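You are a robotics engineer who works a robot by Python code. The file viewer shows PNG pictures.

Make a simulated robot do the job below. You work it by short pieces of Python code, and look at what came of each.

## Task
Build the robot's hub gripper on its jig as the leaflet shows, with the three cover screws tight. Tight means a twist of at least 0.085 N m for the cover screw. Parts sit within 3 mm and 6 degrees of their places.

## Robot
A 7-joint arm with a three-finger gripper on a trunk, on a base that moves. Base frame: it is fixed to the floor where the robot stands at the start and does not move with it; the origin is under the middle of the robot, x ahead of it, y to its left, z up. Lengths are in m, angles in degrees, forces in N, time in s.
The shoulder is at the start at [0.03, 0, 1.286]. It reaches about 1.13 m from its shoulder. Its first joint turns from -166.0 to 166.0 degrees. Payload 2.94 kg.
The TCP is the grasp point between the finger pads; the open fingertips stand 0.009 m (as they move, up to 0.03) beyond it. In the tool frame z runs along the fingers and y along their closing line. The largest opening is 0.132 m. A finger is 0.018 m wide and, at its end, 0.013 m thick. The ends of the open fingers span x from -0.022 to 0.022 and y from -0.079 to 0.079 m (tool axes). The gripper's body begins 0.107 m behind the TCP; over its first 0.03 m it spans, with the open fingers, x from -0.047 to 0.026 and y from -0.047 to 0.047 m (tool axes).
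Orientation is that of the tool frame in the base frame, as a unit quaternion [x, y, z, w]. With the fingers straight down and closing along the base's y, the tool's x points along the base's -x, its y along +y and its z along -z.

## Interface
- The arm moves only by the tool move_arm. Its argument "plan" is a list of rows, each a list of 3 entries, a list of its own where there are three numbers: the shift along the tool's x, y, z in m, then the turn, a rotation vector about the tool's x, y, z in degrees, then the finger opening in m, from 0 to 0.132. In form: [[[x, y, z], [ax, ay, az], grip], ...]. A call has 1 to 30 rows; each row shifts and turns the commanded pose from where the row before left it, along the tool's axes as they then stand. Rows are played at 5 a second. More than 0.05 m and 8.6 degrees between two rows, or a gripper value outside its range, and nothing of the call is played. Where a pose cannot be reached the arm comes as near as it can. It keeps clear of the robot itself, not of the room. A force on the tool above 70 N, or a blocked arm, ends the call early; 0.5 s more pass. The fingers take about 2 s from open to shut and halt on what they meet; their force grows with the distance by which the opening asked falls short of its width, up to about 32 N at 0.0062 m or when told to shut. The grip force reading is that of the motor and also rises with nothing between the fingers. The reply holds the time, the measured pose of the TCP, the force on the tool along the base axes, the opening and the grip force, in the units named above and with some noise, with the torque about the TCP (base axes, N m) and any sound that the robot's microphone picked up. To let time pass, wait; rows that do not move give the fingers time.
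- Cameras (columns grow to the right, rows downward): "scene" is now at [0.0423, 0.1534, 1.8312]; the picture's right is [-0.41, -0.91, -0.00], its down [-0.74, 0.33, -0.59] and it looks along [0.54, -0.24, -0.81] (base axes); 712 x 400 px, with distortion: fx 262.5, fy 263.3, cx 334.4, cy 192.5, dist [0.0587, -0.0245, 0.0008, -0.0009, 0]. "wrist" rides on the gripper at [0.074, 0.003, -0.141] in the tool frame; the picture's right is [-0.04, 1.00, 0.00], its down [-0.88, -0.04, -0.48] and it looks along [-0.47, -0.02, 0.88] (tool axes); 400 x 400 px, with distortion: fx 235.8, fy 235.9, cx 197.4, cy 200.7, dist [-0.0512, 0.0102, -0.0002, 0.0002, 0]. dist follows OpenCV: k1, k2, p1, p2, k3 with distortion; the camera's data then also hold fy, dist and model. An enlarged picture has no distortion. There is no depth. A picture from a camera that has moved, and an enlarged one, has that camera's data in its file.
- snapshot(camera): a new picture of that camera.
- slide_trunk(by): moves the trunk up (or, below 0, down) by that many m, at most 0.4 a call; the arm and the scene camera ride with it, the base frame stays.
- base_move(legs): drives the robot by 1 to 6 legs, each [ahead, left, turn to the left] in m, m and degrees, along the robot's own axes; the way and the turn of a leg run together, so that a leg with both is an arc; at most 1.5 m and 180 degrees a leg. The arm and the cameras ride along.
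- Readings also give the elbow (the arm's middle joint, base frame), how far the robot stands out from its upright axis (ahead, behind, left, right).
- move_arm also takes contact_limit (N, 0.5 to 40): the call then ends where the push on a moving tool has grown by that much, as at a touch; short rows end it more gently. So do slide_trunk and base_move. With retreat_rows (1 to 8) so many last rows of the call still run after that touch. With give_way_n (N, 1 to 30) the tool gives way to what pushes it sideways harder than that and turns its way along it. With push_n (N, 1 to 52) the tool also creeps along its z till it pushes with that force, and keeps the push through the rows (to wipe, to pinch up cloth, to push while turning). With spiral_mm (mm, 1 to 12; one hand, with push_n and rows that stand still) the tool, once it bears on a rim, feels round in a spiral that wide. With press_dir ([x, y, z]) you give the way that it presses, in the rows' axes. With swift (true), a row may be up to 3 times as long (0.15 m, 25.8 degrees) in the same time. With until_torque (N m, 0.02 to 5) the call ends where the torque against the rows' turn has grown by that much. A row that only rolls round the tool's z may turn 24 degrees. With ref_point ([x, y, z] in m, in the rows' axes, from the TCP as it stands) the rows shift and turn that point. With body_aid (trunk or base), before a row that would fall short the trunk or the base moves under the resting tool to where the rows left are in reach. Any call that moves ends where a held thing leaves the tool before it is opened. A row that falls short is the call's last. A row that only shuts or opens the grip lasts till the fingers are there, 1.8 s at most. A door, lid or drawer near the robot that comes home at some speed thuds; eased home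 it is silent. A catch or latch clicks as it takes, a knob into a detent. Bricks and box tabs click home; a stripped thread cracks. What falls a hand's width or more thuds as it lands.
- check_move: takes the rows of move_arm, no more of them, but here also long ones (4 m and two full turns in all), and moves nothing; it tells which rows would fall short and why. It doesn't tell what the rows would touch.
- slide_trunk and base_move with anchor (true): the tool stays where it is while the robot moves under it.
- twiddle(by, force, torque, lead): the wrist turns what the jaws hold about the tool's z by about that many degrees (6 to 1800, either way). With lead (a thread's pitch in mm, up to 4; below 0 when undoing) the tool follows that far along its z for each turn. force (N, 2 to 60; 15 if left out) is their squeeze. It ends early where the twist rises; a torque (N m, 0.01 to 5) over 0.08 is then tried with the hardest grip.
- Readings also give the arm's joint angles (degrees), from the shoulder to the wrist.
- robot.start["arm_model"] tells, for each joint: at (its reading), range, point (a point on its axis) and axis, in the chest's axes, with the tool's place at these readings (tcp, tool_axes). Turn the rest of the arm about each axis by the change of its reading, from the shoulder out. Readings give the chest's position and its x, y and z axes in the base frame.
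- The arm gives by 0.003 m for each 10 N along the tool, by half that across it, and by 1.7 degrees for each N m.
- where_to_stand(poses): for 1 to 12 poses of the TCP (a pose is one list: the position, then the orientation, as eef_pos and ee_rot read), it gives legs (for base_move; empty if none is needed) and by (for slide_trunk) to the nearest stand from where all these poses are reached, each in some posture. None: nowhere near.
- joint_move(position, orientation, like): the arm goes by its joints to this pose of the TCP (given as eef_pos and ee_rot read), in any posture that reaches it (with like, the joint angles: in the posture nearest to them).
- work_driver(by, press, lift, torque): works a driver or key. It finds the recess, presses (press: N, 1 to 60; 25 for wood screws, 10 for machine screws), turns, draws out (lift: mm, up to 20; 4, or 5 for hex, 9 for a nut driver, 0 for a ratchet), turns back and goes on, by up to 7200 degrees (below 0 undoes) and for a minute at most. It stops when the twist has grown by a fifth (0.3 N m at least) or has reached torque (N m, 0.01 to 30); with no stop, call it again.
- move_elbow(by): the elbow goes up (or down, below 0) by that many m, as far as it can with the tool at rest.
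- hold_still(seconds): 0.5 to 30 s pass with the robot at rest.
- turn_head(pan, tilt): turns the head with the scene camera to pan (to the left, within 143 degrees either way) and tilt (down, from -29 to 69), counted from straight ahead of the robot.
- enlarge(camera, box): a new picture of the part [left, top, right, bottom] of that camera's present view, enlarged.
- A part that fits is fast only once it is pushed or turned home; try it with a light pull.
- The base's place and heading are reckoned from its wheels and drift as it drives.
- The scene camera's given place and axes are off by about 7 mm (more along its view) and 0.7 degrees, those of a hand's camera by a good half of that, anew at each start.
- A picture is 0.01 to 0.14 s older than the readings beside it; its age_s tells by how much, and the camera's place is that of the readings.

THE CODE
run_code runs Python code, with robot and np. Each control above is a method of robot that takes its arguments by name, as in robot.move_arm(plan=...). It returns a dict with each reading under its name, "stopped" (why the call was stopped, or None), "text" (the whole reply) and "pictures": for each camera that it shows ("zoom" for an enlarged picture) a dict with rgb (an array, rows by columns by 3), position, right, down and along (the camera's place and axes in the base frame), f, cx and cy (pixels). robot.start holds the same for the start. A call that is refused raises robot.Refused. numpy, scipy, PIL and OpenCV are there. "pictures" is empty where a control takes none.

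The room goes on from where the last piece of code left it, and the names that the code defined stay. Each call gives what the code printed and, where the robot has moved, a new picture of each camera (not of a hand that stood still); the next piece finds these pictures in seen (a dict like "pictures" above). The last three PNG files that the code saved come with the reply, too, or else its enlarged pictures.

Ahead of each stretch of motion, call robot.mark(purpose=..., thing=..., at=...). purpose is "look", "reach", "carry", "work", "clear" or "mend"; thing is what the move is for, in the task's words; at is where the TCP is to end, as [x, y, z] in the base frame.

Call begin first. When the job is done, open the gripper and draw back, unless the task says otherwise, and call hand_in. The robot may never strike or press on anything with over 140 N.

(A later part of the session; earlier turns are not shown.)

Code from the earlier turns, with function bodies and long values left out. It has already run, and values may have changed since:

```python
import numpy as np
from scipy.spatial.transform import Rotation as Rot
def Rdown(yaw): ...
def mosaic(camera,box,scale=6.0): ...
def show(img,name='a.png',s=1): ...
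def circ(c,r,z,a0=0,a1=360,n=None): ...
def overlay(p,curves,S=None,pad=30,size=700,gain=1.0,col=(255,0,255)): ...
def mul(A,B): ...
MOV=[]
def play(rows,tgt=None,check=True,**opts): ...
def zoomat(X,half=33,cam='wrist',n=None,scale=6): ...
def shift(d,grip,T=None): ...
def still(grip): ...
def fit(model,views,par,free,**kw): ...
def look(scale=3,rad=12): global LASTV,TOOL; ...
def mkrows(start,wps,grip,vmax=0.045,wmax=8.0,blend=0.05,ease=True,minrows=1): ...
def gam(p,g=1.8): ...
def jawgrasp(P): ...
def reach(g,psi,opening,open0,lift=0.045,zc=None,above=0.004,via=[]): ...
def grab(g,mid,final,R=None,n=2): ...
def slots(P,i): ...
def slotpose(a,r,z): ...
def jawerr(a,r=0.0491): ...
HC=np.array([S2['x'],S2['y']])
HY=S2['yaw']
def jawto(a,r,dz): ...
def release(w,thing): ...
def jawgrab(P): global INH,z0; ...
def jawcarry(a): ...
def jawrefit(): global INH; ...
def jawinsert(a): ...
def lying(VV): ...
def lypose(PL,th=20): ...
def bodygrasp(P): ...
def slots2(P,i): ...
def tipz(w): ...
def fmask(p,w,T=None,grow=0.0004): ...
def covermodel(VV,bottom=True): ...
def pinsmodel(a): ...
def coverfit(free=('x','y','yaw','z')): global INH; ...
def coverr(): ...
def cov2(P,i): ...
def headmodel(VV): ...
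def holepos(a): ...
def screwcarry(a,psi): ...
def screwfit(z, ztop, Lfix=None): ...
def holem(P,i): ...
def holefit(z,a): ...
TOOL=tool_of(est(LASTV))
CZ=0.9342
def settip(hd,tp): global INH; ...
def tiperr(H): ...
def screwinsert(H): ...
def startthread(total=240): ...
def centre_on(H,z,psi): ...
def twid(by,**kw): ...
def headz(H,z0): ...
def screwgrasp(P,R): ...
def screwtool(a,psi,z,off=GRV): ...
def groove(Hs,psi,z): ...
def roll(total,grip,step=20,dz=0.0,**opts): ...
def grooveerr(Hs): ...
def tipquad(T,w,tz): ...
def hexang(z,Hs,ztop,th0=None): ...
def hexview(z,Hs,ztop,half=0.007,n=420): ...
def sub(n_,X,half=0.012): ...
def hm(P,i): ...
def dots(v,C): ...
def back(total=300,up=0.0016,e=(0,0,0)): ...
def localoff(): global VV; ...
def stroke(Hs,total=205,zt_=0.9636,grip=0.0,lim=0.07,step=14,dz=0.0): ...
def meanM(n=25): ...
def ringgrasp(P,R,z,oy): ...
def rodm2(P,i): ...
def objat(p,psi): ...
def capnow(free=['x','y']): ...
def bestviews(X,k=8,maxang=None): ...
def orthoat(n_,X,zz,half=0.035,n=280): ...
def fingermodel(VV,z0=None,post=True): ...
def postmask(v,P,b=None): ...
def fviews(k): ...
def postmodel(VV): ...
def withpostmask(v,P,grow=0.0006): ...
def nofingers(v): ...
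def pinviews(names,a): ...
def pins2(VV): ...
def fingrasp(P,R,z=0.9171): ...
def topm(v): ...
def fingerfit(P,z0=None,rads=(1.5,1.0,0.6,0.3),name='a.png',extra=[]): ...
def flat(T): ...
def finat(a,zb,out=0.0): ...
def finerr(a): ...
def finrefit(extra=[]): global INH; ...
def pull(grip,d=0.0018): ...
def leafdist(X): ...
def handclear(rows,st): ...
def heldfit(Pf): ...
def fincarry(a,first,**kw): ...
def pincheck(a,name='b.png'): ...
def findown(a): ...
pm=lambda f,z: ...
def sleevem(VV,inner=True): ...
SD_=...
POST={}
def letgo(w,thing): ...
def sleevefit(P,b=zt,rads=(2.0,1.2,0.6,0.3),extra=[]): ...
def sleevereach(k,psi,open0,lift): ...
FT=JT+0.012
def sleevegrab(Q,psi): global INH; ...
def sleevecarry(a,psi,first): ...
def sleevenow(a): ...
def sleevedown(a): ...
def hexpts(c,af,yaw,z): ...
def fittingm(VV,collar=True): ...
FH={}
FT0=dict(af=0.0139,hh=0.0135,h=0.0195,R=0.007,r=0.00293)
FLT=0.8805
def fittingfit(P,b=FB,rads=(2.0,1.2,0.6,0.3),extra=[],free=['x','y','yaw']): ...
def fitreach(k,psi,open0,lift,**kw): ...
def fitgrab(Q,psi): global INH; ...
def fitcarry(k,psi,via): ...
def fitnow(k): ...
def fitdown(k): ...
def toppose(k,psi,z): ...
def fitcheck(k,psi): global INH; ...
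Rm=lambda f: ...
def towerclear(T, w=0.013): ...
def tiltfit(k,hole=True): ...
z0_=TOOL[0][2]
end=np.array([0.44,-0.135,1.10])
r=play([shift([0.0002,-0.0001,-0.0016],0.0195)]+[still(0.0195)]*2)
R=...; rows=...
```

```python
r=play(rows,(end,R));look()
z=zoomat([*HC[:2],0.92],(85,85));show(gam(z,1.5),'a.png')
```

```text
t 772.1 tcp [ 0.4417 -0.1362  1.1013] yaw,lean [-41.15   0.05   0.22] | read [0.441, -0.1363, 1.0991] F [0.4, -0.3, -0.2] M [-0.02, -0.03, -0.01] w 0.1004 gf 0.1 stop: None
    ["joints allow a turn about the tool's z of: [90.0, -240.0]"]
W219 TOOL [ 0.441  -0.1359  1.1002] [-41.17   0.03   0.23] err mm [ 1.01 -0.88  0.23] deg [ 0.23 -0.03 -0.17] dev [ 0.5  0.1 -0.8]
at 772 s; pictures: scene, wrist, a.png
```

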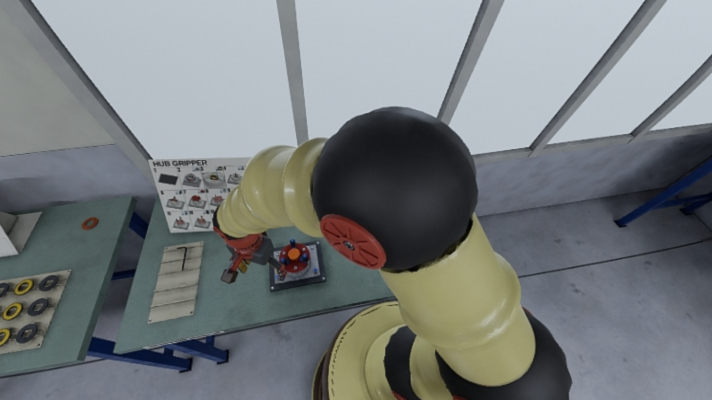

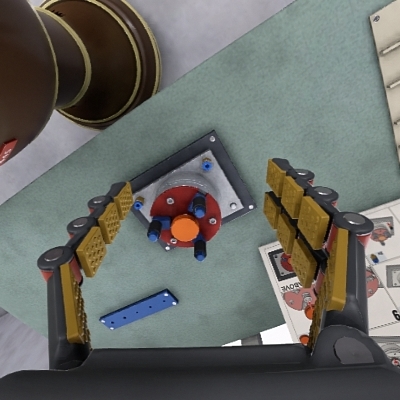

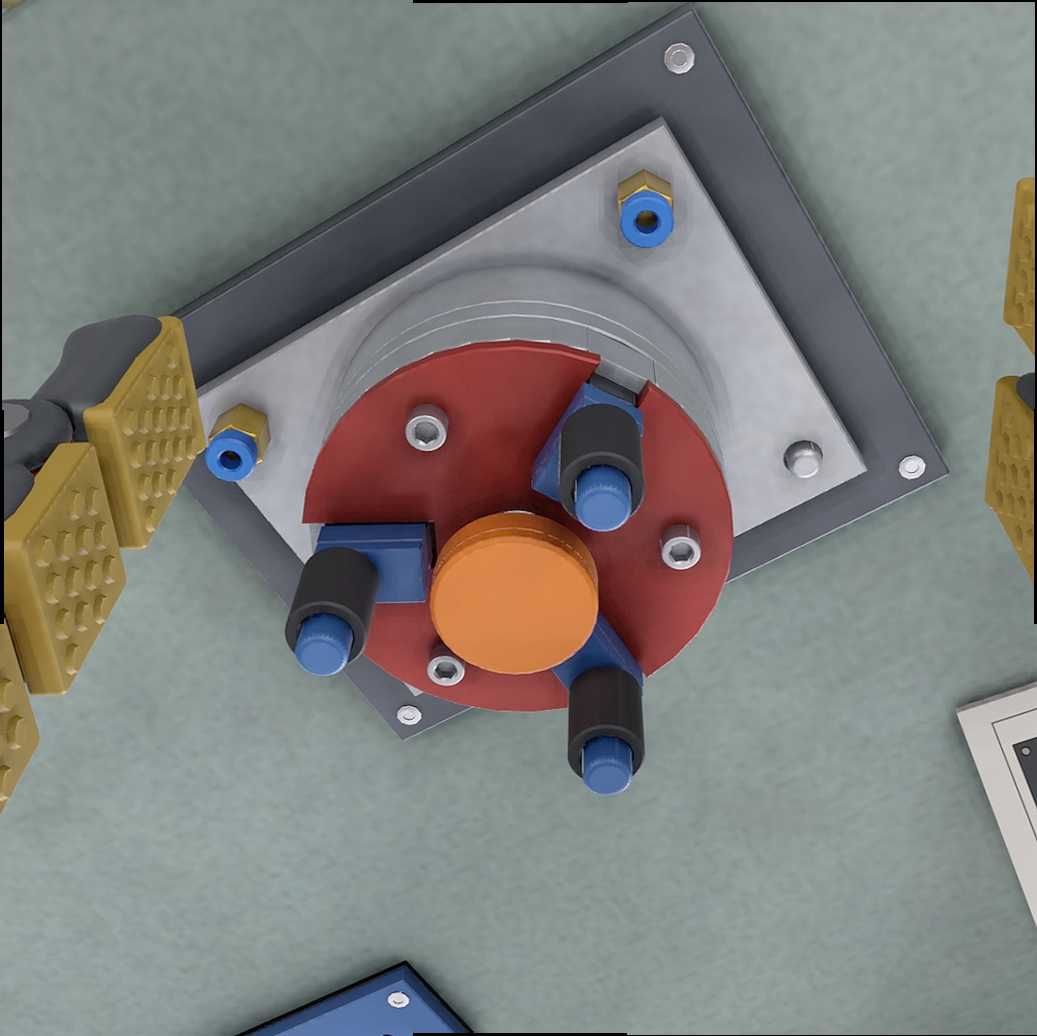

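```python
cv=[]
for a in (0,120,240):
    zz=gam(z,1.6);Qs=fit(sleevem([zz],inner=False),[zz],dict(SD_,x=POST[a][0],y=POST[a][1],z0=FT),['x','y'],rads=(1.5,0.8,0.4),verbose=False);cv+=fit.curves(0)
    v=np.array([Qs['x'],Qs['y']])-HC[:2];print('sleeve',a,'radius mm',round(np.linalg.norm(v)*1e3,1),'angle',round((np.degrees(np.arctan2(v[1],v[0]))-HY)%360,1))
for k_ in 'RL':
    Qf=fit(fittingm([z]),[z],dict(FT0,x=FH[k_]['x'],y=FH[k_]['y'],yaw=HY,yaw0=HY,x0=FH[k_]['x'],y0=FH[k_]['y'],z0=FLT),['x','y','yaw'],rads=(1.0,0.6,0.4),verbose=False);cv+=fit.curves(0)
    print('fitting',k_,np.round([(Qf['x']-FH[k_]['x'])*1e3,(Qf['y']-FH[k_]['y'])*1e3,Qf['yaw']-HY],2))
cv+=[circ(HC[:2],0.055,CZ),circ(HC[:2],0.0175,0.963)]
show(overlay(gam(z,1.5),cv,S=1.8,pad=60),'a.png')
s=mosaic('scene',[100,140,440,360],3.0);show(s,'b.png')
zl=zoomat([0.725,-0.19,0.89],(30,30));show(gam(zl,1.2),'c.png',2)
```

```text
sleeve 0 radius mm 43.4 angle 359.2
sleeve 120 radius mm 42.9 angle 120.6
sleeve 240 radius mm 43.5 angle 240.6
fitting R [ 0.35 -0.3  -0.04]
fitting L [-0.02  0.03  0.78]
at 772 s; pictures: a.png, b.png, c.png
```

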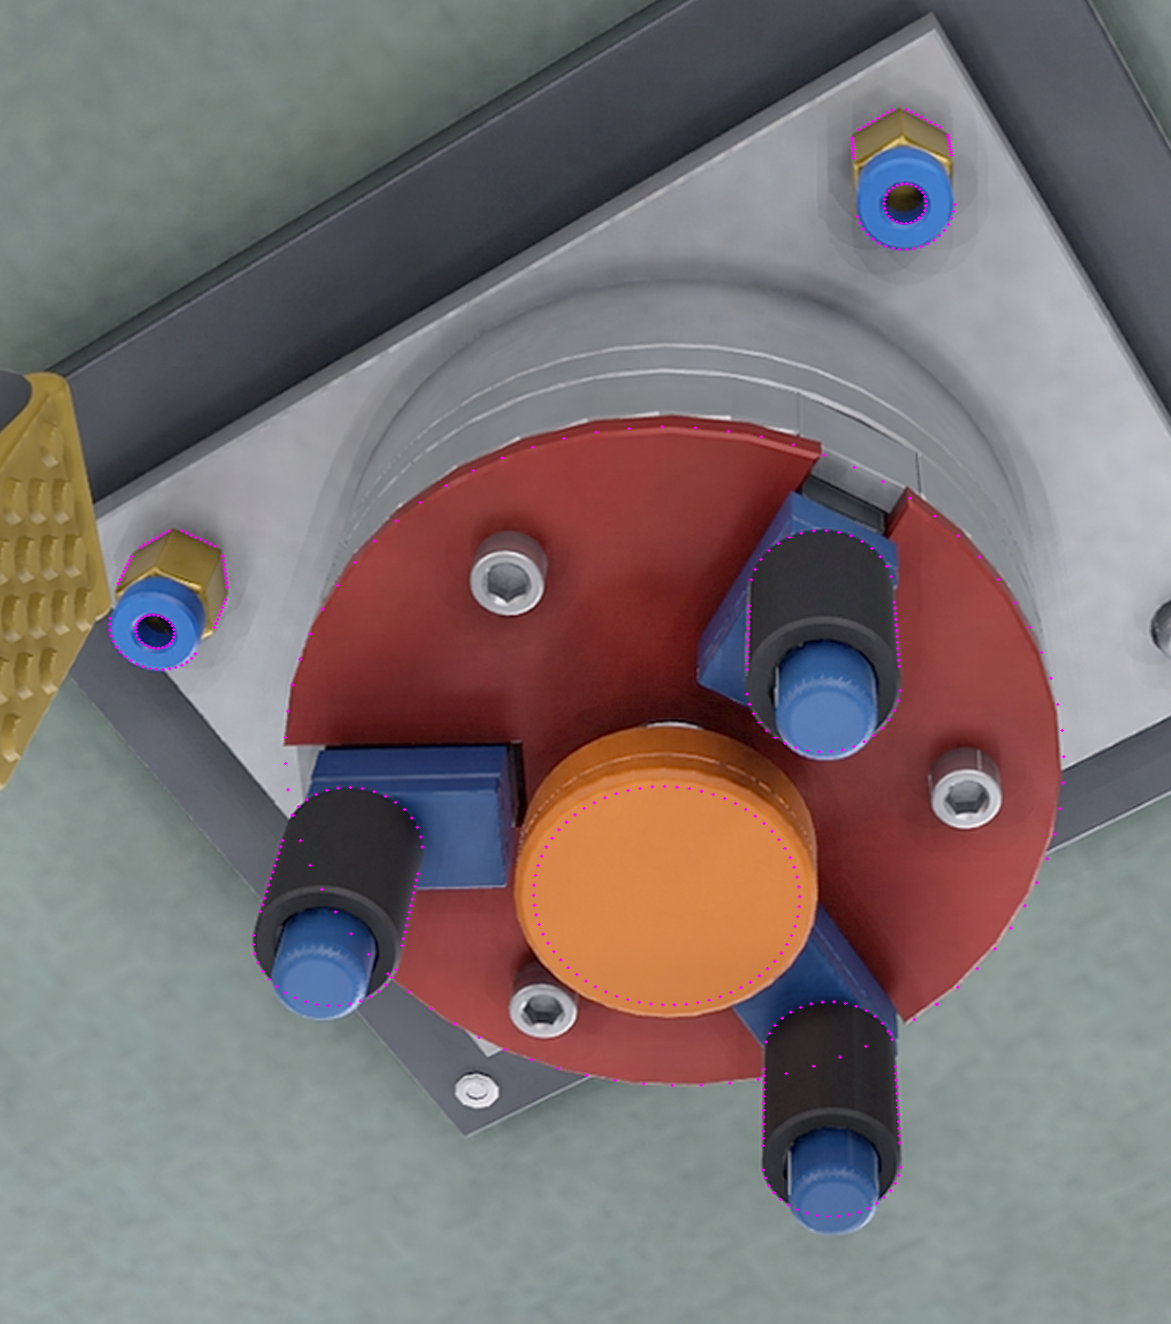

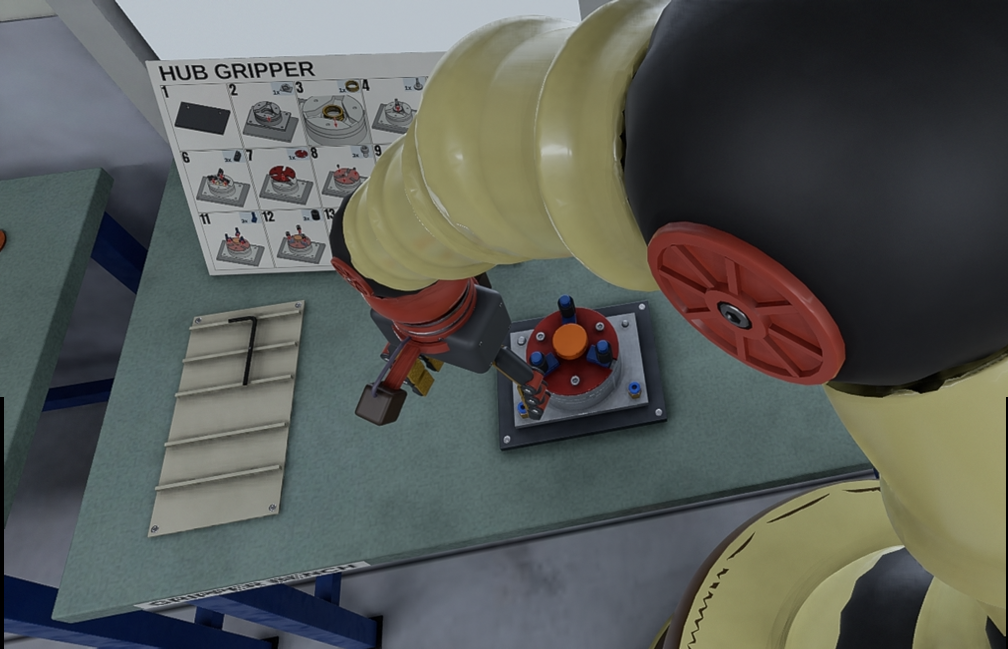

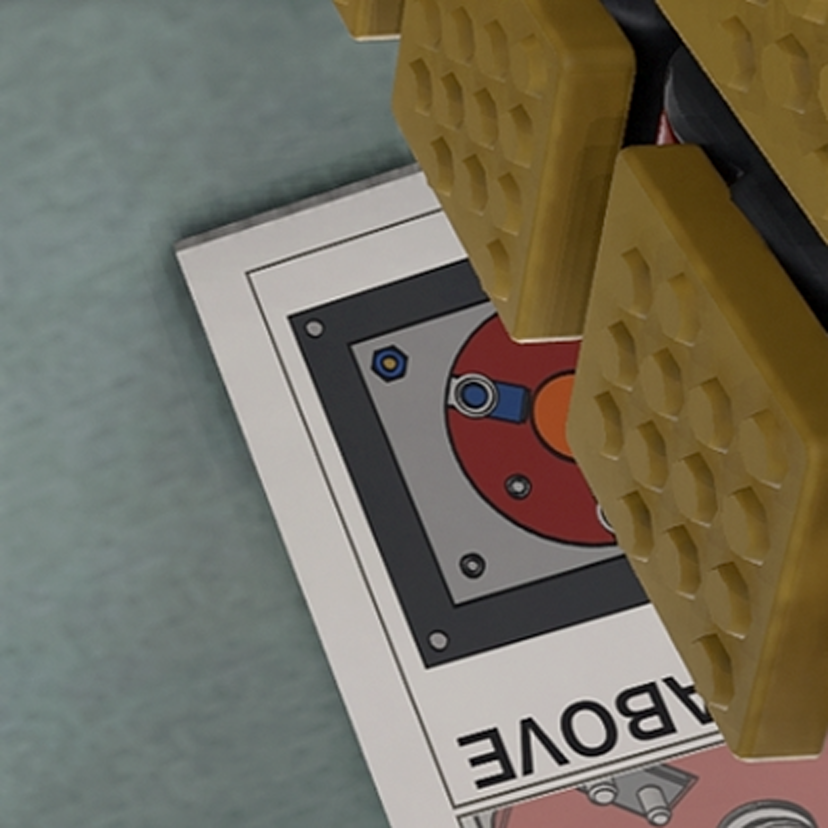

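Request:
hand_in()

```text
Handed in.
```

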